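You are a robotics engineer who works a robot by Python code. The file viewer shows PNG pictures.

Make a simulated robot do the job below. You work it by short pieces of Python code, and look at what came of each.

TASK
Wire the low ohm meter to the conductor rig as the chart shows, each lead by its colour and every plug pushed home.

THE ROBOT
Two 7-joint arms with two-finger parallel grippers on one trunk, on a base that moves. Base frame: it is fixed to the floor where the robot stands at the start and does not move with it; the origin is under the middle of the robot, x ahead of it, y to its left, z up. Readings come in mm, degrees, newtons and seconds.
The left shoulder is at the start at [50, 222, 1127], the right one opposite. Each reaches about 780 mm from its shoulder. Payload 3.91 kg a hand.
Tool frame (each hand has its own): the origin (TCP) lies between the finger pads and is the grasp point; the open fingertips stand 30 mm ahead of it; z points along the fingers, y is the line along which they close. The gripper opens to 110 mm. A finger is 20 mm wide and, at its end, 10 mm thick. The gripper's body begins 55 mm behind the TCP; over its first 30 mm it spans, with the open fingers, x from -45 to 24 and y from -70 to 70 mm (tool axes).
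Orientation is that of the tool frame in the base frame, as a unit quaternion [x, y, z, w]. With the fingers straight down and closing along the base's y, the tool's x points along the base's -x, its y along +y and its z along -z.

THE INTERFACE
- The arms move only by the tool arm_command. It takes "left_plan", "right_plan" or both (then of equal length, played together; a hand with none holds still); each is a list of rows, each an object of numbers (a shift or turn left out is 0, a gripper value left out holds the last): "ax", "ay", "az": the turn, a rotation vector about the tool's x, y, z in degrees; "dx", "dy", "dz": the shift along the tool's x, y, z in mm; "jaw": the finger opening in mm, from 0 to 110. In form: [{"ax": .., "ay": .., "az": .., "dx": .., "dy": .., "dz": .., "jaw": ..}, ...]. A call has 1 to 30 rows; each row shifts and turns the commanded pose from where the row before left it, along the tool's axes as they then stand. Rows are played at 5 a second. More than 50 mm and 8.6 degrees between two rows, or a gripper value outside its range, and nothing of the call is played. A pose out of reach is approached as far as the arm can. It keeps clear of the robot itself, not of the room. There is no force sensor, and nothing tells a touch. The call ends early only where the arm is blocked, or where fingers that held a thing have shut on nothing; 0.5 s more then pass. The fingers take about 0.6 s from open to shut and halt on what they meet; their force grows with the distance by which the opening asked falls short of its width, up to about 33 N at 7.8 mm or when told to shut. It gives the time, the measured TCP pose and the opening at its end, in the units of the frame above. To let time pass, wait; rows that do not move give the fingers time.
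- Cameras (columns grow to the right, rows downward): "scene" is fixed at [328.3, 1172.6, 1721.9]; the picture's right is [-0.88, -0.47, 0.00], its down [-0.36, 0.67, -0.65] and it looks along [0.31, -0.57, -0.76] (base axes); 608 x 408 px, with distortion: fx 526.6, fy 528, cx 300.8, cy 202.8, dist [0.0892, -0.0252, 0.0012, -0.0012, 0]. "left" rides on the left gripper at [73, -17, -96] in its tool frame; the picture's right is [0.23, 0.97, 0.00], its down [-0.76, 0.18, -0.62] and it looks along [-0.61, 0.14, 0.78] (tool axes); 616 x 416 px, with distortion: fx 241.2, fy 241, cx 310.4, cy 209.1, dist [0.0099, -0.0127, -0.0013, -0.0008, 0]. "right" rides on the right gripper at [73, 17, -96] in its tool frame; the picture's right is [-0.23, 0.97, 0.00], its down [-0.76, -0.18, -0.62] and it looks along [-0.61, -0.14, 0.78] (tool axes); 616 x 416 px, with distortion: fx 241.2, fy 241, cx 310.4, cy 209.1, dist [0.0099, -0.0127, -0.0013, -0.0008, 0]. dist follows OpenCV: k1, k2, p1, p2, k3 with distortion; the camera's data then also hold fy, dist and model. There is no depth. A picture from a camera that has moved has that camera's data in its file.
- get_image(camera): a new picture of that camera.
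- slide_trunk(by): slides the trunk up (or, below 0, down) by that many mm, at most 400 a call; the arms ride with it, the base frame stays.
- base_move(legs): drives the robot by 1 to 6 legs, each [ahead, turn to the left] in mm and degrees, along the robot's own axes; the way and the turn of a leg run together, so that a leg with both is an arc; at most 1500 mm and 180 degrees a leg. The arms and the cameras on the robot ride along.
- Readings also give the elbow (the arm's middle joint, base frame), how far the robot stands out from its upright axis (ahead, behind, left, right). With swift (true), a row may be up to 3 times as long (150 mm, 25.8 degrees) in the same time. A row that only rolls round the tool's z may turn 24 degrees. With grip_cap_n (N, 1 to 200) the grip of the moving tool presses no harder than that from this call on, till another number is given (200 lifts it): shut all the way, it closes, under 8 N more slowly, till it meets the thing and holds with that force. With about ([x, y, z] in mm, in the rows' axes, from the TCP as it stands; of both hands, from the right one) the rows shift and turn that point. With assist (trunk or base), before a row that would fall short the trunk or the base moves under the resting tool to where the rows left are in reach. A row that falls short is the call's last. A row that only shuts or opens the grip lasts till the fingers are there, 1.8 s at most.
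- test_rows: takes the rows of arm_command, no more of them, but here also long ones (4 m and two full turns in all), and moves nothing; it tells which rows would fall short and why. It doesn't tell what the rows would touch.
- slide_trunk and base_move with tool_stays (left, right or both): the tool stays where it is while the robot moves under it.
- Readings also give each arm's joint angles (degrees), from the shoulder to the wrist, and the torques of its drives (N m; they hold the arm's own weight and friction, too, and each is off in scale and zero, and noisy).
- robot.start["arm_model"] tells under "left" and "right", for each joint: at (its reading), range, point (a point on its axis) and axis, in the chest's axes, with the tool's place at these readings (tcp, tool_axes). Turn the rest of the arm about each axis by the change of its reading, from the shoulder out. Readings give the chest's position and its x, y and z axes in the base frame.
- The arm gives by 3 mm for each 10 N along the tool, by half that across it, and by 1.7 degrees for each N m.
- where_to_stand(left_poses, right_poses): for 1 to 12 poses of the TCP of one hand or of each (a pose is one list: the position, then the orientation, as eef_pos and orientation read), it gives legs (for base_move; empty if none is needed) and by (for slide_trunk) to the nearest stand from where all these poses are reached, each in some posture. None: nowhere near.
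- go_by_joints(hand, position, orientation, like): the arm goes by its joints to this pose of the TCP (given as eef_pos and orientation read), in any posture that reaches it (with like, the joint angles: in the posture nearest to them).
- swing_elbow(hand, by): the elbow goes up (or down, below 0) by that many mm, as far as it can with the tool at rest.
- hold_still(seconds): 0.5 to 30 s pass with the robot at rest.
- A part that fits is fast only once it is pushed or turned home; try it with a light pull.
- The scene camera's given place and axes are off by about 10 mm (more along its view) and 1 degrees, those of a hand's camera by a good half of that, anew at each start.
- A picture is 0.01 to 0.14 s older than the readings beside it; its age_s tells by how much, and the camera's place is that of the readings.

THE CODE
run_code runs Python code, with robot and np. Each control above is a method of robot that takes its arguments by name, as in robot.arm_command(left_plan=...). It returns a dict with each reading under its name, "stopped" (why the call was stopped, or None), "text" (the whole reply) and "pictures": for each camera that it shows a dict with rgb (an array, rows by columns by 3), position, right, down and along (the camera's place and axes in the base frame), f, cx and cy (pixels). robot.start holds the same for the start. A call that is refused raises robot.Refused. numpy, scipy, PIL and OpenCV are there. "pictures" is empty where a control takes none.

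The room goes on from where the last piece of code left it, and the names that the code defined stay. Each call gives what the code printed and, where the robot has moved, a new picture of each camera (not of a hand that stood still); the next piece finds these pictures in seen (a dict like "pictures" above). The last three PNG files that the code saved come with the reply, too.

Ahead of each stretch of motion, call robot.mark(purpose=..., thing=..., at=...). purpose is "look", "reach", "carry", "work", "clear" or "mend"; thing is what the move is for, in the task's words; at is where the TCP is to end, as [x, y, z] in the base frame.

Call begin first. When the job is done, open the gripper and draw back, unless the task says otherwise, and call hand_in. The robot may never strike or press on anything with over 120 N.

Request:
begin()

```text
The code runs in /workdir/runs/start0.
t: 0.0
left_eef_pos: [301.6, 435.6, 1003.3]
left_orientation: [0.001, 1.0, 0.0, 0.0]
left_gripper_width: 109.8
left_joint angles: [23.3, 113.2, -24.9, 117.9, 109.0, -80.4, 16.7]
left_joint torques: [3.64, 6.32, 3.93, -1.81, -0.04, -0.02, 0.02]
left_elbow: [24.6, 496.1, 1233.2]
right_eef_pos: [404.5, 13.1, 1112.3]
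right_orientation: [0.0, 1.0, 0.0, 0.0]
right_gripper_width: 109.9
right_joint angles: [108.7, 10.1, -80.3, 84.9, 107.8, -104.0, 78.6]
right_joint torques: [12.58, 1.25, 5.42, 0.34, -0.12, 0.14, 0.14]
right_elbow: [329.6, -256.1, 1228.2]
trunk travel left (down, up): [-369.0, 113.0]
robot x, y, heading: [1.3, -1.0, -0.4]
stands out: [448.0, 293.0, 566.0, 315.0]
chest position: [0.5, -0.6, 1127.9]
chest axes: [[1.0, 0.0, 0.0], [0.0, 1.0, 0.0], [0.0, 0.0, 1.0]]
at 0 s; pictures: scene, right, left
```

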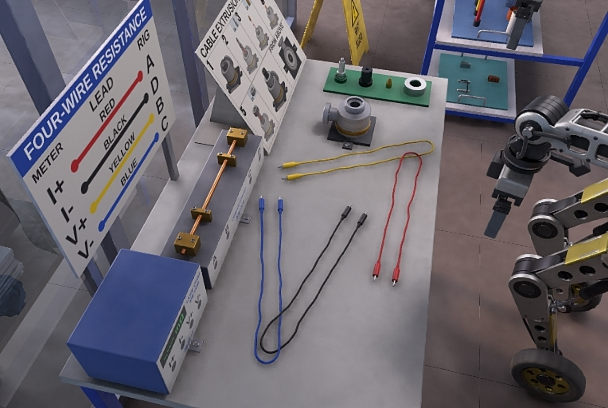

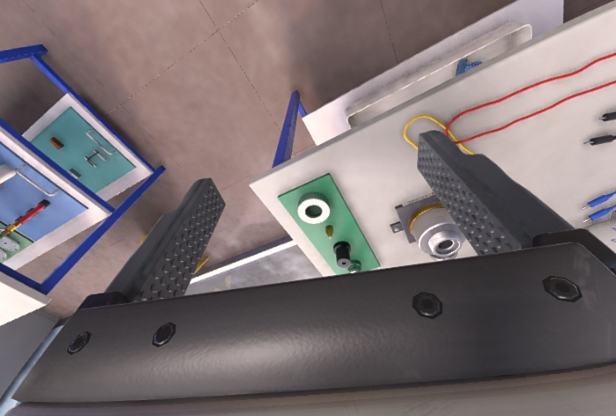

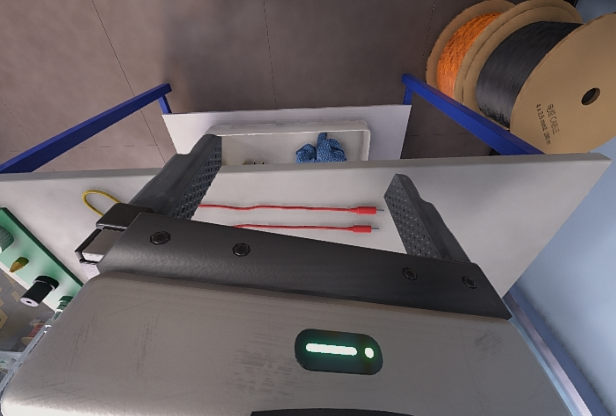

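```python
from PIL import Image
import cv2, json
S=robot.start
print(S.keys())
for k,v in S.items():
    if k not in('pictures','text'): print(k,v)
for c,p in S['pictures'].items():
    print(c,{k:v for k,v in p.items() if k!='rgb'})
def crop(p,box,s,name):
    im=Image.fromarray(p['rgb'] if isinstance(p,dict) else p).crop(box)
    im=im.resize((im.width*s,im.height*s),Image.BICUBIC); im.save(name)
sc=S['pictures']['scene']
crop(sc,(0,0,608,408),3,'a.png')
crop(sc,(130,220,290,408),6,'b.png')
crop(sc,(160,110,320,290),6,'c.png')
```

```text
dict_keys(['stopped', 'text', 't', 'left_eef_pos', 'left_orientation', 'left_gripper_width', 'left_joint angles', 'left_joint torques', 'left_elbow', 'right_eef_pos', 'right_orientation', 'right_gripper_width', 'right_joint angles', 'right_joint torques', 'right_elbow', 'trunk travel left (down, up)', 'robot x, y, heading', 'stands out', 'chest position', 'chest axes', 'pictures', 'arm_model'])
stopped None
t 0.0
left_eef_pos [301.6, 435.6, 1003.3]
left_orientation [0.001, 1.0, 0.0, 0.0]
left_gripper_width 109.8
left_joint angles [23.3, 113.2, -24.9, 117.9, 109.0, -80.4, 16.7]
left_joint torques [3.64, 6.32, 3.93, -1.81, -0.04, -0.02, 0.02]
left_elbow [24.6, 496.1, 1233.2]
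right_eef_pos [404.5, 13.1, 1112.3]
right_orientation [0.0, 1.0, 0.0, 0.0]
right_gripper_width 109.9
right_joint angles [108.7, 10.1, -80.3, 84.9, 107.8, -104.0, 78.6]
right_joint torques [12.58, 1.25, 5.42, 0.34, -0.12, 0.14, 0.14]
right_elbow [329.6, -256.1, 1228.2]
trunk travel left (down, up) [-369.0, 113.0]
robot x, y, heading [1.3, -1.0, -0.4]
stands out [448.0, 293.0, 566.0, 315.0]
chest position [0.5, -0.6, 1127.9]
chest axes [[1.0, 0.0, 0.0], [0.0, 1.0, 0.0], [0.0, 0.0, 1.0]]
arm_model {'left': {'at': [23.27, 113.2, -24.89, 117.93, 108.99, -80.4, 16.71], 'range': [[-66.0, 170.0], [-23.0, 147.0], [-147.0, 147.0], [2.0, 144.0], [-164.0, 164.0], [-115.0, 115.0], [-172.0, 172.0]], 'point': [[50.0, 157.8, 0.0], [50.0, 222.2, 0.0], [36.1, 304.3, 32.3], [23.4, 499.1, 107.8], [116.9, 490.7, 98.8], [301.8, 435.1, 66.1], [301.8, 435.1, 11.1]], 'axis': [[0.0, -1.0, 0.0], [0.9186, 0.0, 0.3951], [0.1556, -0.9191, -0.3619], [-0.0573, 0.3573, -0.9322], [-0.9442, 0.284, 0.1668], [-0.2881, -0.9576, -0.0003], [0.0, -0.0003, 1.0]], 'slides': [False, False, False, False, False, False, False], 'tcp': [301.8, 435.2, -123.9], 'tool_axes': [[-1.0, 0.0006, 0.0], [0.0006, 1.0, 0.0003], [0.0, 0.0003, -1.0]]}, 'right': {'at': [108.75, 10.09, -80.32, 84.9, 107.76, -104.0, 78.59], 'range': [[-66.0, 170.0], [-23.0, 147.0], [-147.0, 147.0], [2.0, 144.0], [-164.0, 164.0], [-115.0, 115.0], [-172.0, 172.0]], 'point': [[50.0, -157.8, 0.0], [50.0, -222.2, 0.0], [133.2, -237.9, 28.2], [329.6, -255.0, 98.5], [365.7, -172.5, 126.7], [403.3, 13.8, 174.1], [403.3, 13.8, 119.1]], 'axis': [[0.0, -1.0, 0.0], [0.3214, 0.0, -0.947], [0.9323, -0.1752, 0.3164], [-0.3447, -0.1655, 0.924], [0.1919, 0.9511, 0.242], [0.9803, -0.1977, 0.0], [0.0, 0.0, -1.0]], 'slides': [False, False, False, False, False, False, False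], 'tcp': [403.3, 13.8, -15.9], 'tool_axes': [[-1.0, 0.0, 0.0], [0.0, 1.0, 0.0], [0.0, 0.0, -1.0]]}}
scene {'position': array([ 328.3, 1172.6, 1721.9]), 'right': array([-0.8803, -0.4744,  0.    ]), 'down': array([-0.3596,  0.6674, -0.6521]), 'along': array([ 0.3093, -0.574 , -0.7582]), 'f': 526.6, 'cx': 300.8, 'cy': 202.8, 'fy': 528.0, 'dist': array([ 0.0892, -0.0252,  0.0012, -0.0012,  0.    ]), 'model': 'radial', 'age_s': 0.126}
right {'position': array([ 329.1,   29.6, 1207.4]), 'right': array([2.259e-01, 9.742e-01, 4.000e-04]), 'down': array([ 0.7622, -0.1771,  0.6227]), 'along': array([ 0.6066, -0.1403, -0.7824]), 'f': 241.2, 'cx': 310.4, 'cy': 209.1, 'fy': 241.0, 'dist': array([ 0.0099, -0.0127, -0.0013, -0.0008,  0.    ]), 'model': 'radial', 'age_s': 0.115}
left {'position': array([ 229.3,  419.1, 1097.2]), 'right': array([-2.274e-01,  9.738e-01, -1.000e-04]), 'down': array([0.7617, 0.1779, 0.623 ]), 'along': array([ 0.6067,  0.1416, -0.7822]), 'f': 241.2, 'cx': 310.4, 'cy': 209.1, 'fy': 241.0, 'dist': array([ 0.0099, -0.0127, -0.0013, -0.0008,  0.    ]), 'model': 'radial', 'age_s': 0.118}
at 0 s; pictures: a.png, b.png, c.png
```

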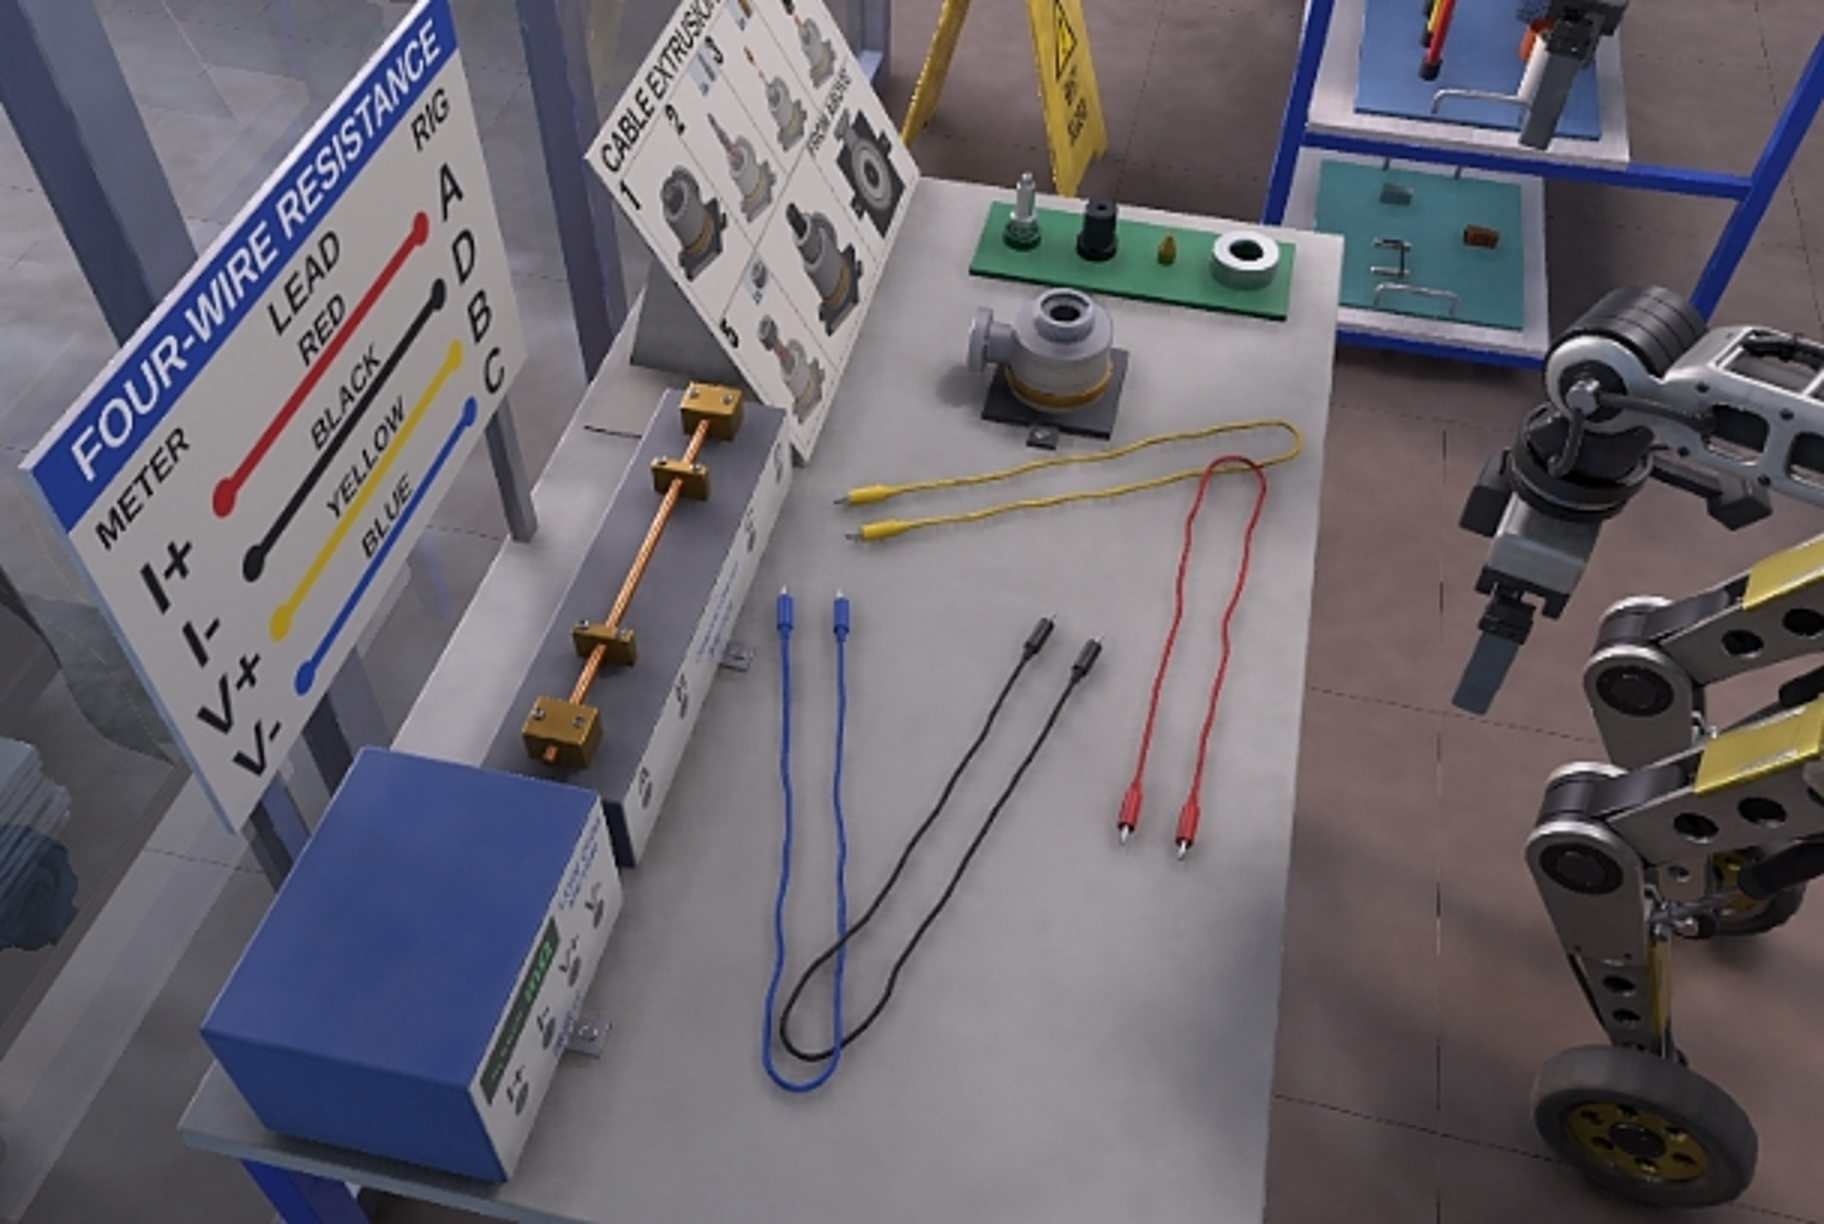

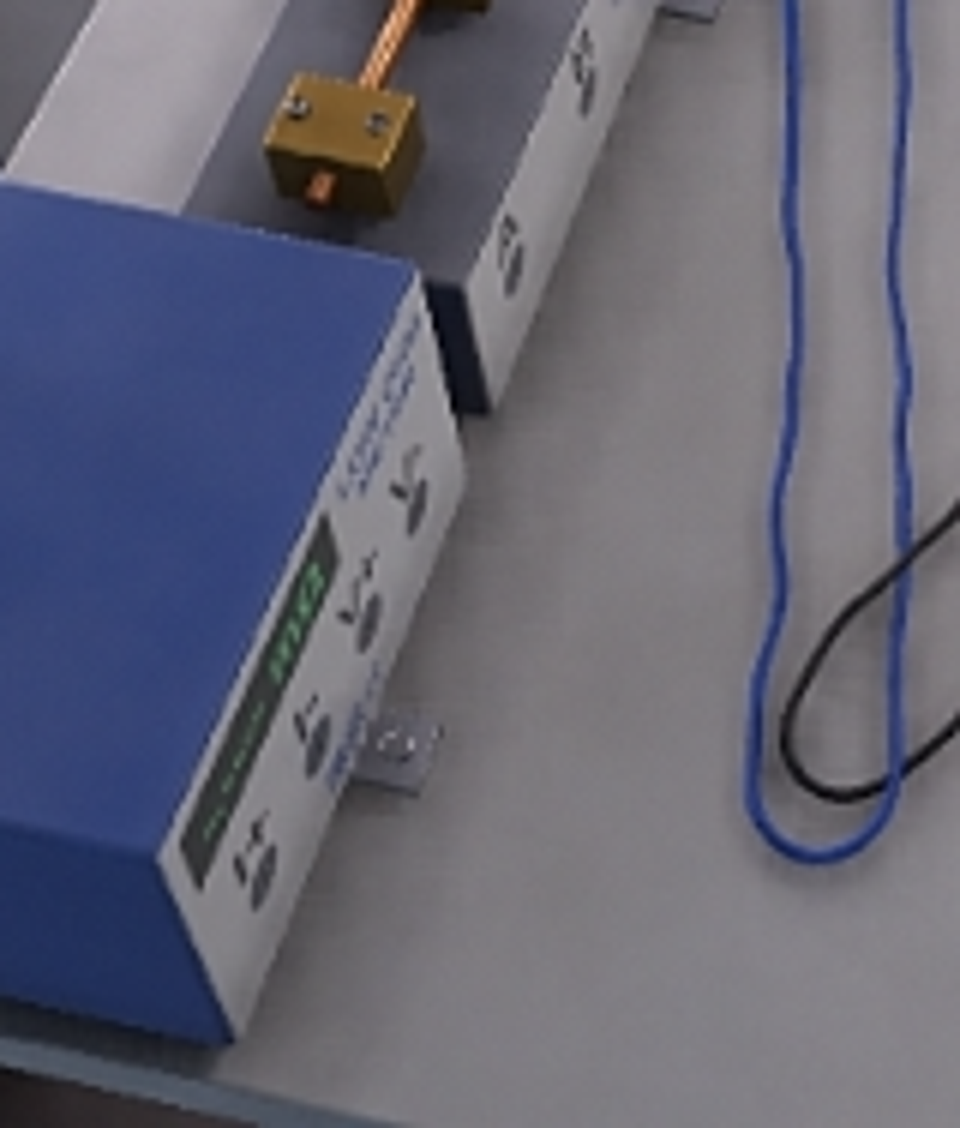

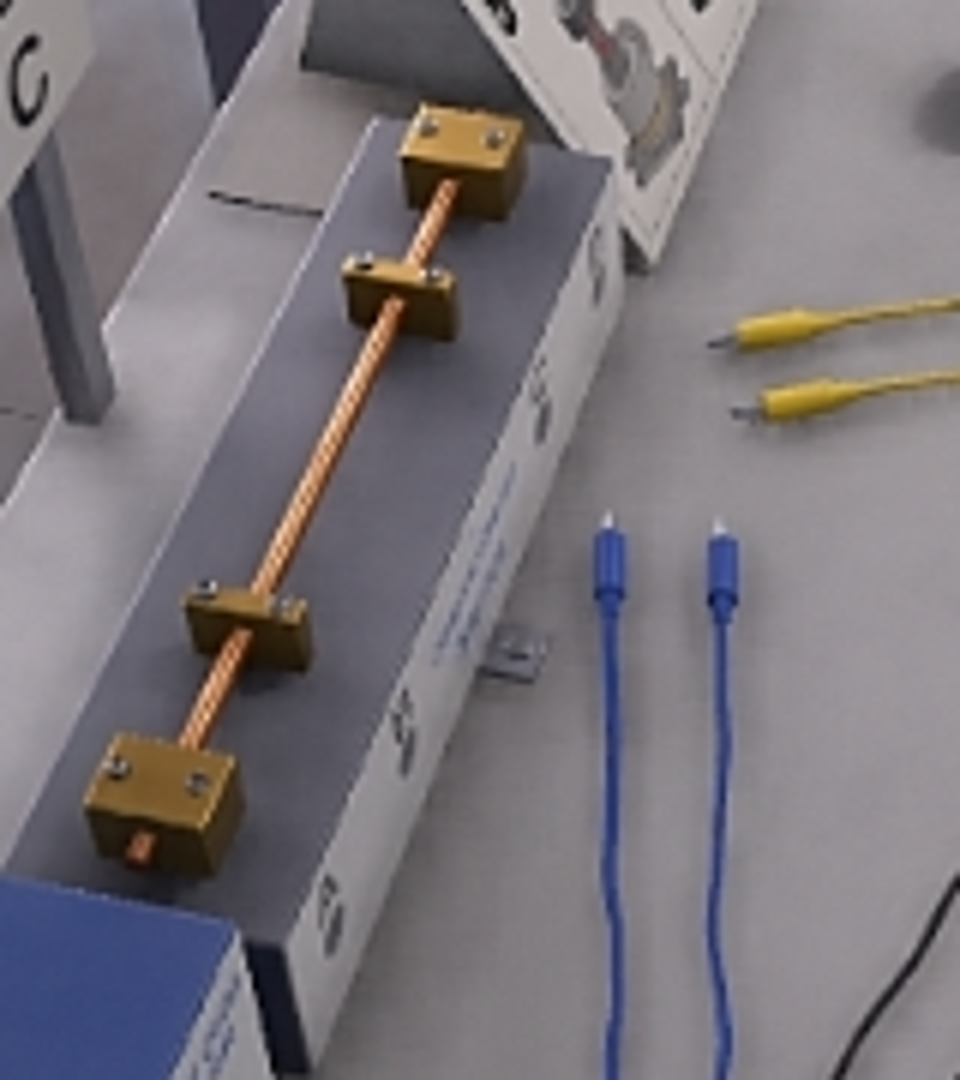

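```python
from scipy.spatial.transform import Rotation as Rot
def KD(p):
    return np.array([[p['f'],0,p['cx']],[0,p['fy'],p['cy']],[0,0,1.]]),np.array(p['dist'],float)
def CR(p):
    M=np.array([p['right'],p['down'],p['along']],float).T
    u,s,vt=np.linalg.svd(M); return u@vt
def ray(p,uv):
    K,D=KD(p)
    n=cv2.undistortPoints(np.array([[uv]],float),K,D)[0,0]
    d=CR(p)@np.array([n[0],n[1],1.]); return np.array(p['position'],float),d/np.linalg.norm(d)
def proj(p,X):
    K,D=KD(p); X=np.atleast_2d(np.array(X,float))
    Xc=(X-np.array(p['position']))@CR(p)
    return cv2.projectPoints(Xc,np.zeros(3),np.zeros(3),K,D)[0][:,0]
def onz(p,uv,z):
    o,d=ray(p,uv); return o+d*(z-o[2])/d[2]
def tri(obs):
    A=np.zeros((3,3));b=np.zeros(3);rs=[ray(p,uv) for p,uv in obs]
    for o,d in rs:
        M=np.eye(3)-np.outer(d,d);A+=M;b+=M@o
    X=np.linalg.solve(A,b)
    return X,[np.linalg.norm(np.cross(X-o,d)) for o,d in rs]
from PIL import ImageDraw
def gcrop(p,box,s,name,step=10,pts=None):
    im=Image.fromarray(p['rgb'] if isinstance(p,dict) else p).crop(box)
    im=im.resize((im.width*s,im.height*s),Image.BICUBIC)
    d=ImageDraw.Draw(im)
    for u in range((box[0]+step-1)//step*step,box[2],step):
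        x=(u-box[0]+.5)*s; d.line([x,0,x,8],fill=(0,255,0)); d.text((x+2,8),str(u),fill=(0,255,0))
    for v in range((box[1]+step-1)//step*step,box[3],step):
        y=(v-box[1]+.5)*s; d.line([0,y,8,y],fill=(0,255,0)); d.text((10,y-5),str(v),fill=(0,255,0))
    if pts is not None:
        for u,v in pts:
            x=(u-box[0]+.5)*s;y=(v-box[1]+.5)*s
            d.ellipse([x-2,y-2,x+2,y+2],outline=(255,0,255))
    im.save(name)
L0=S['pictures']['left'];R0=S['pictures']['right']
gcrop(L0,(320,180,420,250),10,'a.png')
gcrop(R0,(500,50,616,250),6,'b.png')
gcrop(sc,(320,190,420,300),10,'c.png')
```

```text
at 0 s; pictures: a.png, b.png, c.png
```

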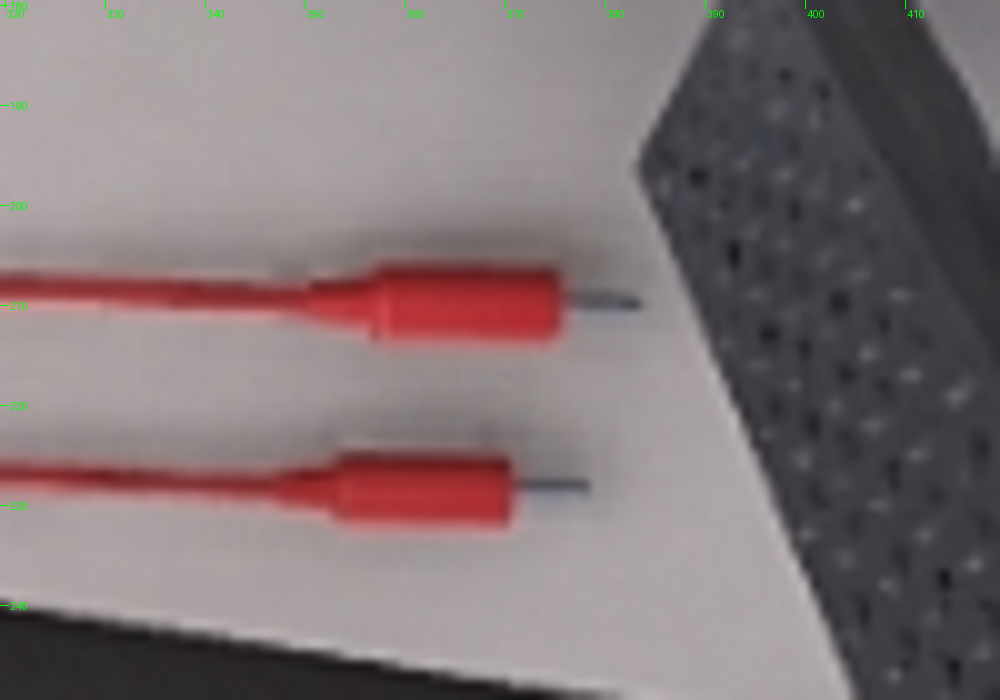

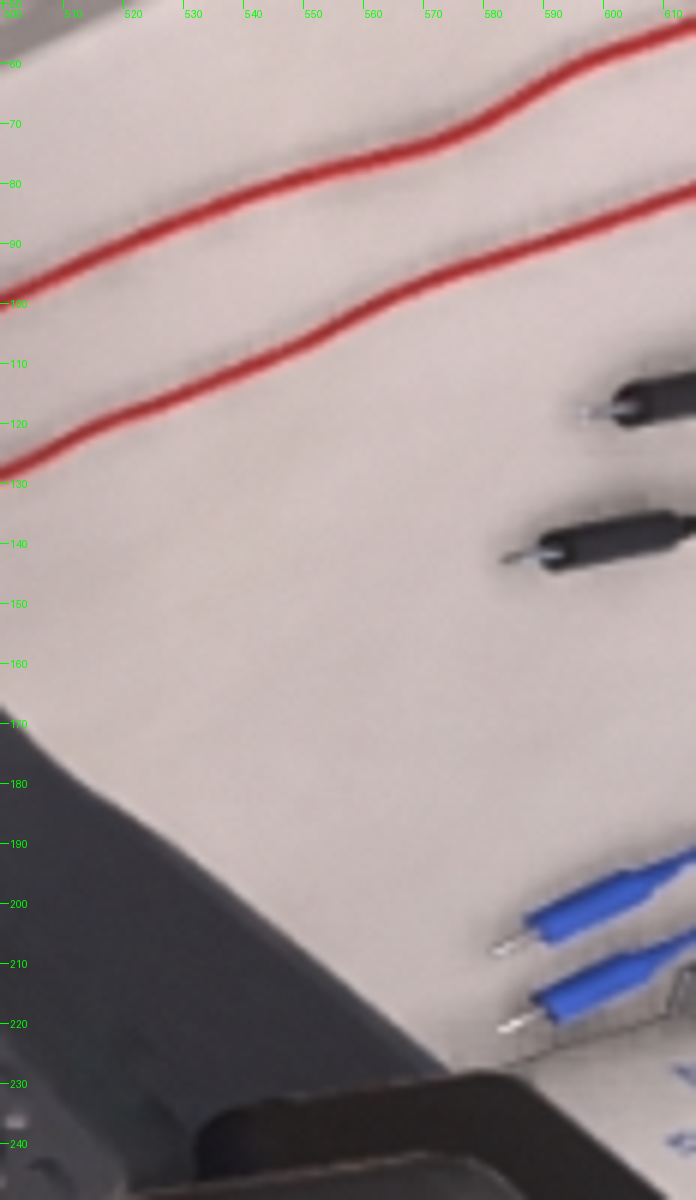

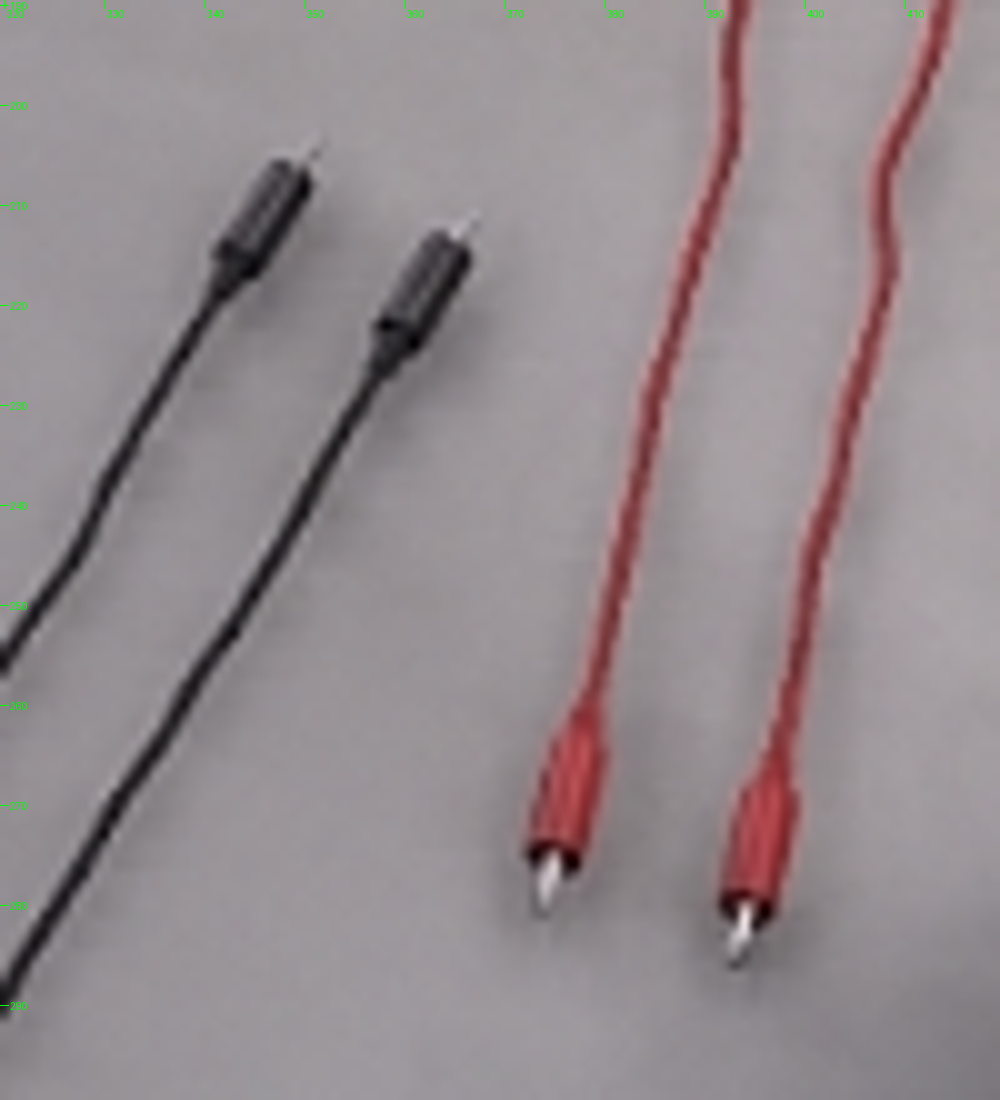

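```python
np.set_printoptions(precision=1,suppress=True)
print(tri([(sc,(394.2,280)),(L0,(375.5,209.8))]))
print(tri([(sc,(374.8,275.2)),(L0,(370.5,228.5))]))
print(tri([(sc,(348,206.8)),(R0,(592,141.5))]))
print(tri([(sc,(363.8,214)),(R0,(604.5,117))]))
print(tri([(sc,(280,199.7)),(R0,(589.5,204.5))]))
print(tri([(sc,(261.2,198.6)),(R0,(591,217.3))]))
print('corner',tri([(sc,(447.5,78.5)),(R0,(249.5,184))]))
gcrop(sc,(240,140,320,230),10,'c.png')
```

```text
(array([436.2, 570.6, 804.6]), [np.float64(1.446992322394373), np.float64(1.4469923223943322)])
(array([475.5, 578.4, 804.1]), [np.float64(1.2303994465255934), np.float64(1.23039944652568)])
(array([594.1, 455. , 825.2]), [np.float64(1.752915165664013), np.float64(1.7529151656641526)])
(array([553.7, 457.4, 824.9]), [np.float64(2.8524804478771215), np.float64(2.8524804478770878)])
(array([738.8, 509.9, 828.3]), [np.float64(0.4080025808236847), np.float64(0.40800258082366525)])
(array([776.9, 528.2, 829.6]), [np.float64(0.24733128457044912), np.float64(0.24733128457034004)])
corner (array([ 559.9, -151. ,  790.3]), [np.float64(0.7048254652356165), np.float64(0.7048254652358716)])
at 0 s; pictures: c.png
```

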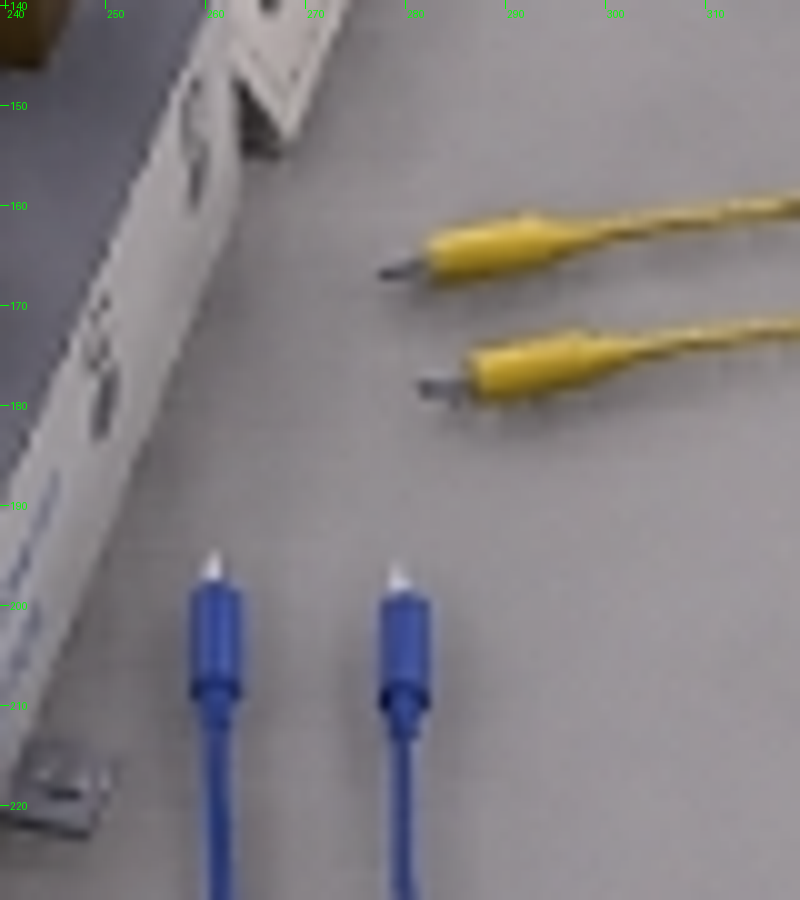

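```python
def topview(p,z,name,xr=(330,1080),yr=(-150,1150),s=1.2):
    W=int((yr[1]-yr[0])*s);H=int((xr[1]-xr[0])*s)
    yy=yr[1]-np.arange(W)/s; xx=xr[1]-np.arange(H)/s
    Y,X=np.meshgrid(yy,xx)
    P=np.stack([X.ravel(),Y.ravel(),np.full(X.size,z)],1)
    uv=proj(p,P).reshape(H,W,2).astype(np.float32)
    im=Image.fromarray(cv2.remap(p['rgb'],uv[...,0],uv[...,1],cv2.INTER_CUBIC))
    d=ImageDraw.Draw(im)
    for y in range(-1000,1500,100):
        u=(yr[1]-y)*s; d.text((u+2,2),str(y),fill=(0,255,0))
        for x in range(0,1500,100):
            v=(xr[1]-x)*s; d.line([u-3,v,u+3,v],fill=(0,255,0)); d.line([u,v-3,u,v+3],fill=(0,255,0))
    for x in range(0,1500,100):
        d.text((2,(xr[1]-x)*s),str(x),fill=(0,255,0))
    im.save(name)
topview(sc,810,'a.png',xr=(250,1200))
for n,uv in dict(rigbl=(211,289),rigbr=(263.5,161),mbl=(169,393.5),mbr=(207.5,298),e1=(447.5,78.5),e2=(421,407)).items(): print(n,onz(sc,uv,803))
```

```text
rigbl [753.9 762.8 803. ]
rigbr [848.6 401.1 803. ]
mbl [698.  967.8 803. ]
mbr [748.2 782.9 803. ]
e1 [ 556.1 -132.2  803. ]
e2 [305.3 782.6 803. ]
at 0 s; pictures: a.png
```

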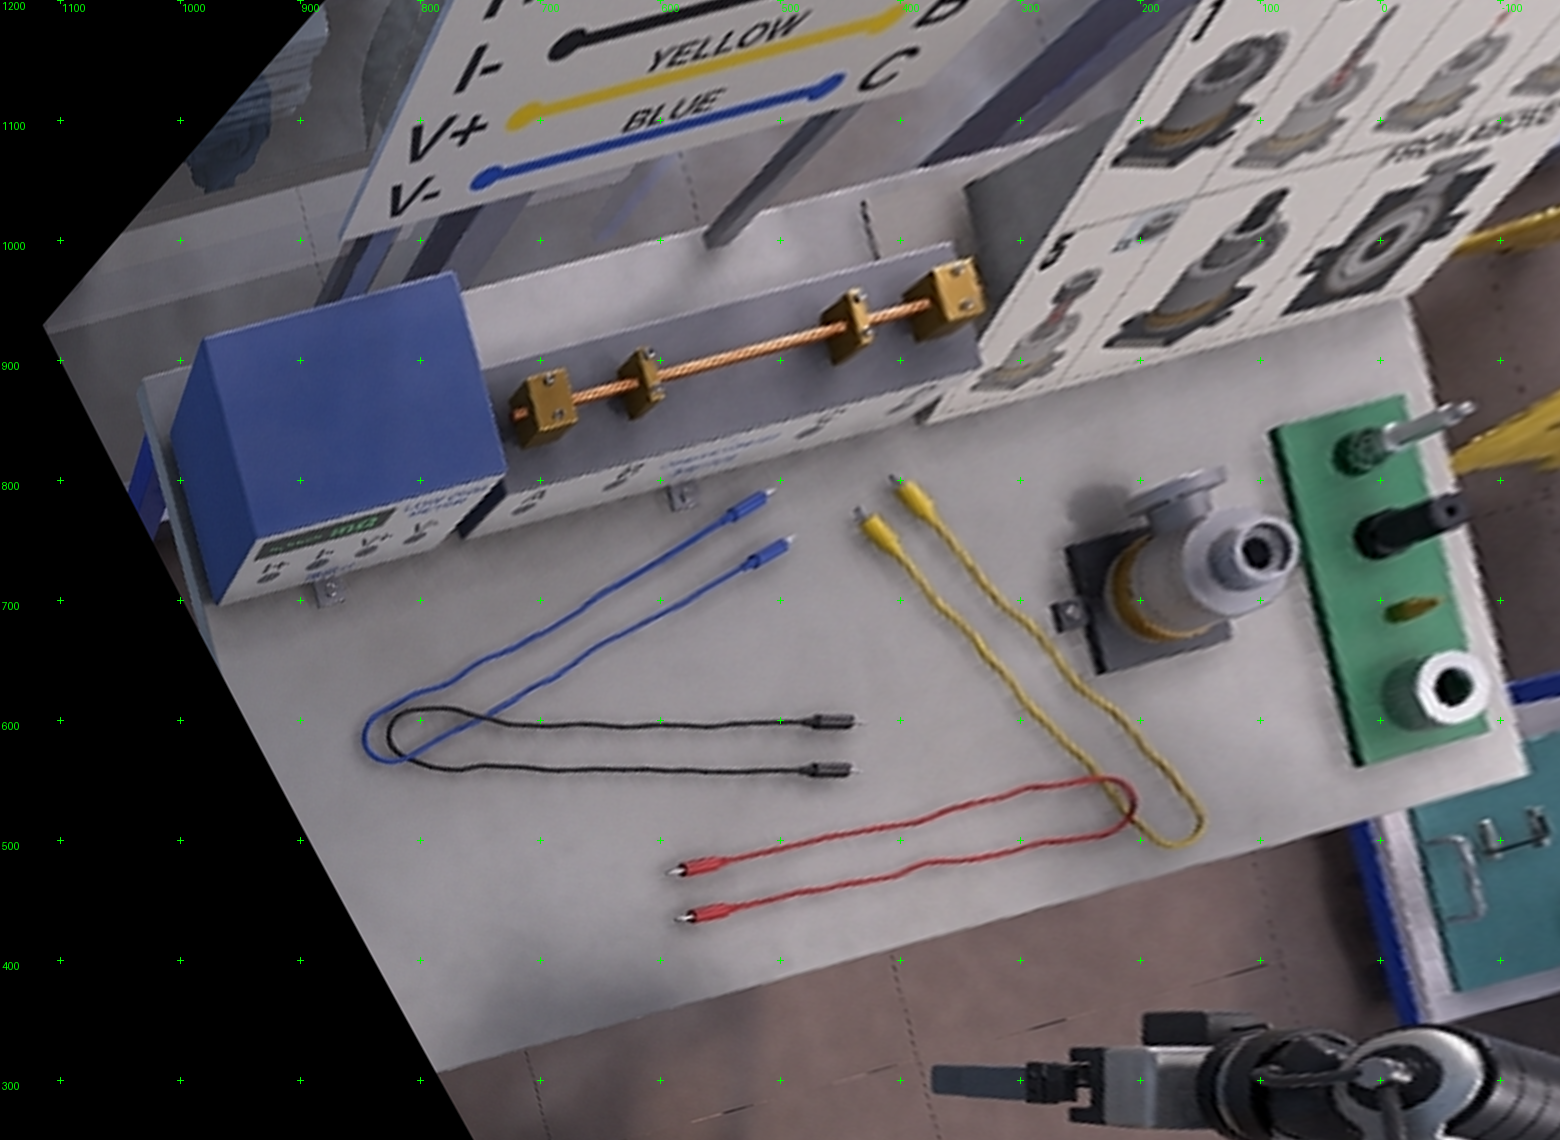

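```python
H=np.radians(15.0)
U=np.array([np.cos(H),np.sin(H),0]);V=np.array([-np.sin(H),np.cos(H),0]);Z=np.array([0,0,1.])
def B(X): X=np.array(X,float); return np.array([X@U,X@V,X[2]])
def W(u,v,z): return u*U+v*V+z*Z
gcrop(L0,(0,0,616,260),3,'a.png',step=20)
gcrop(R0,(200,0,616,300),4,'b.png',step=20)
gcrop(sc,(400,80,608,408),4,'c.png',step=20)
print('leg feet L',B(onz(L0,(166,88),0)),B(onz(L0,(406,78),0)))
print('leg foot R',B(onz(R0,(296,94),0)))
print('edge L',B(onz(L0,(0,180),800)),B(onz(L0,(300,172),800)),B(onz(L0,(611,162),800)))
print('edge R',B(onz(R0,(250,184),800)),B(onz(R0,(610,3),800)))
for z in (150,200,250,300,350): print(z,B(onz(L0,(163,115),z)),B(onz(L0,(411,106),z)),B(onz(R0,(303,118),z)))
for z in (70,85,100): print('hub',onz(sc,(544,380),z),onz(sc,(511,372),z))
for z in (350,400,450,500,550): print('knee',onz(sc,(526,288),z),onz(sc,(544,229),z))
```

```text
leg feet L [ 543.2 -259.9    0. ] [537.5 726.5   0. ]
leg foot R [ 541.8 -246.5    0. ]
edge L [ 498.4 -114.3  800. ] [499.6 325.4 800. ] [497.3 758.2 800. ]
edge R [ 498.8 -284.9  800. ] [491.1 308.6 800. ]
150 [ 606.8 -226.6  150. ] [603.7 713.1 150. ] [ 611.4 -244.4  150. ]
200 [ 592.2 -196.4  200. ] [589.3 693.7 200. ] [ 597.9 -235.5  200. ]
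250 [ 577.6 -166.2  250. ] [574.8 674.3 250. ] [ 584.4 -226.6  250. ]
300 [ 563. -136.  300.] [560.4 654.9 300. ] [ 570.9 -217.7  300. ]
350 [ 548.4 -105.8  350. ] [545.9 635.5 350. ] [ 557.4 -208.8  350. ]
hub [-20.8 203.9  70. ] [ 74.3 228.3  70. ]
hub [-17.6 212.7  85. ] [ 76.6 236.9  85. ]
hub [-14.4 221.5 100. ] [ 78.9 245.4 100. ]
knee [139.9 109.  350. ] [ 140.2 -142.7  350. ]
knee [146.8 147.7 400. ] [147.1 -94.8 400. ]
knee [153.7 186.5 450. ] [153.9 -46.8 450. ]
knee [160.5 225.3 500. ] [160.8   1.1 500. ]
knee [167.4 264.  550. ] [167.6  49.1 550. ]
at 0 s; pictures: a.png, b.png, c.png
```

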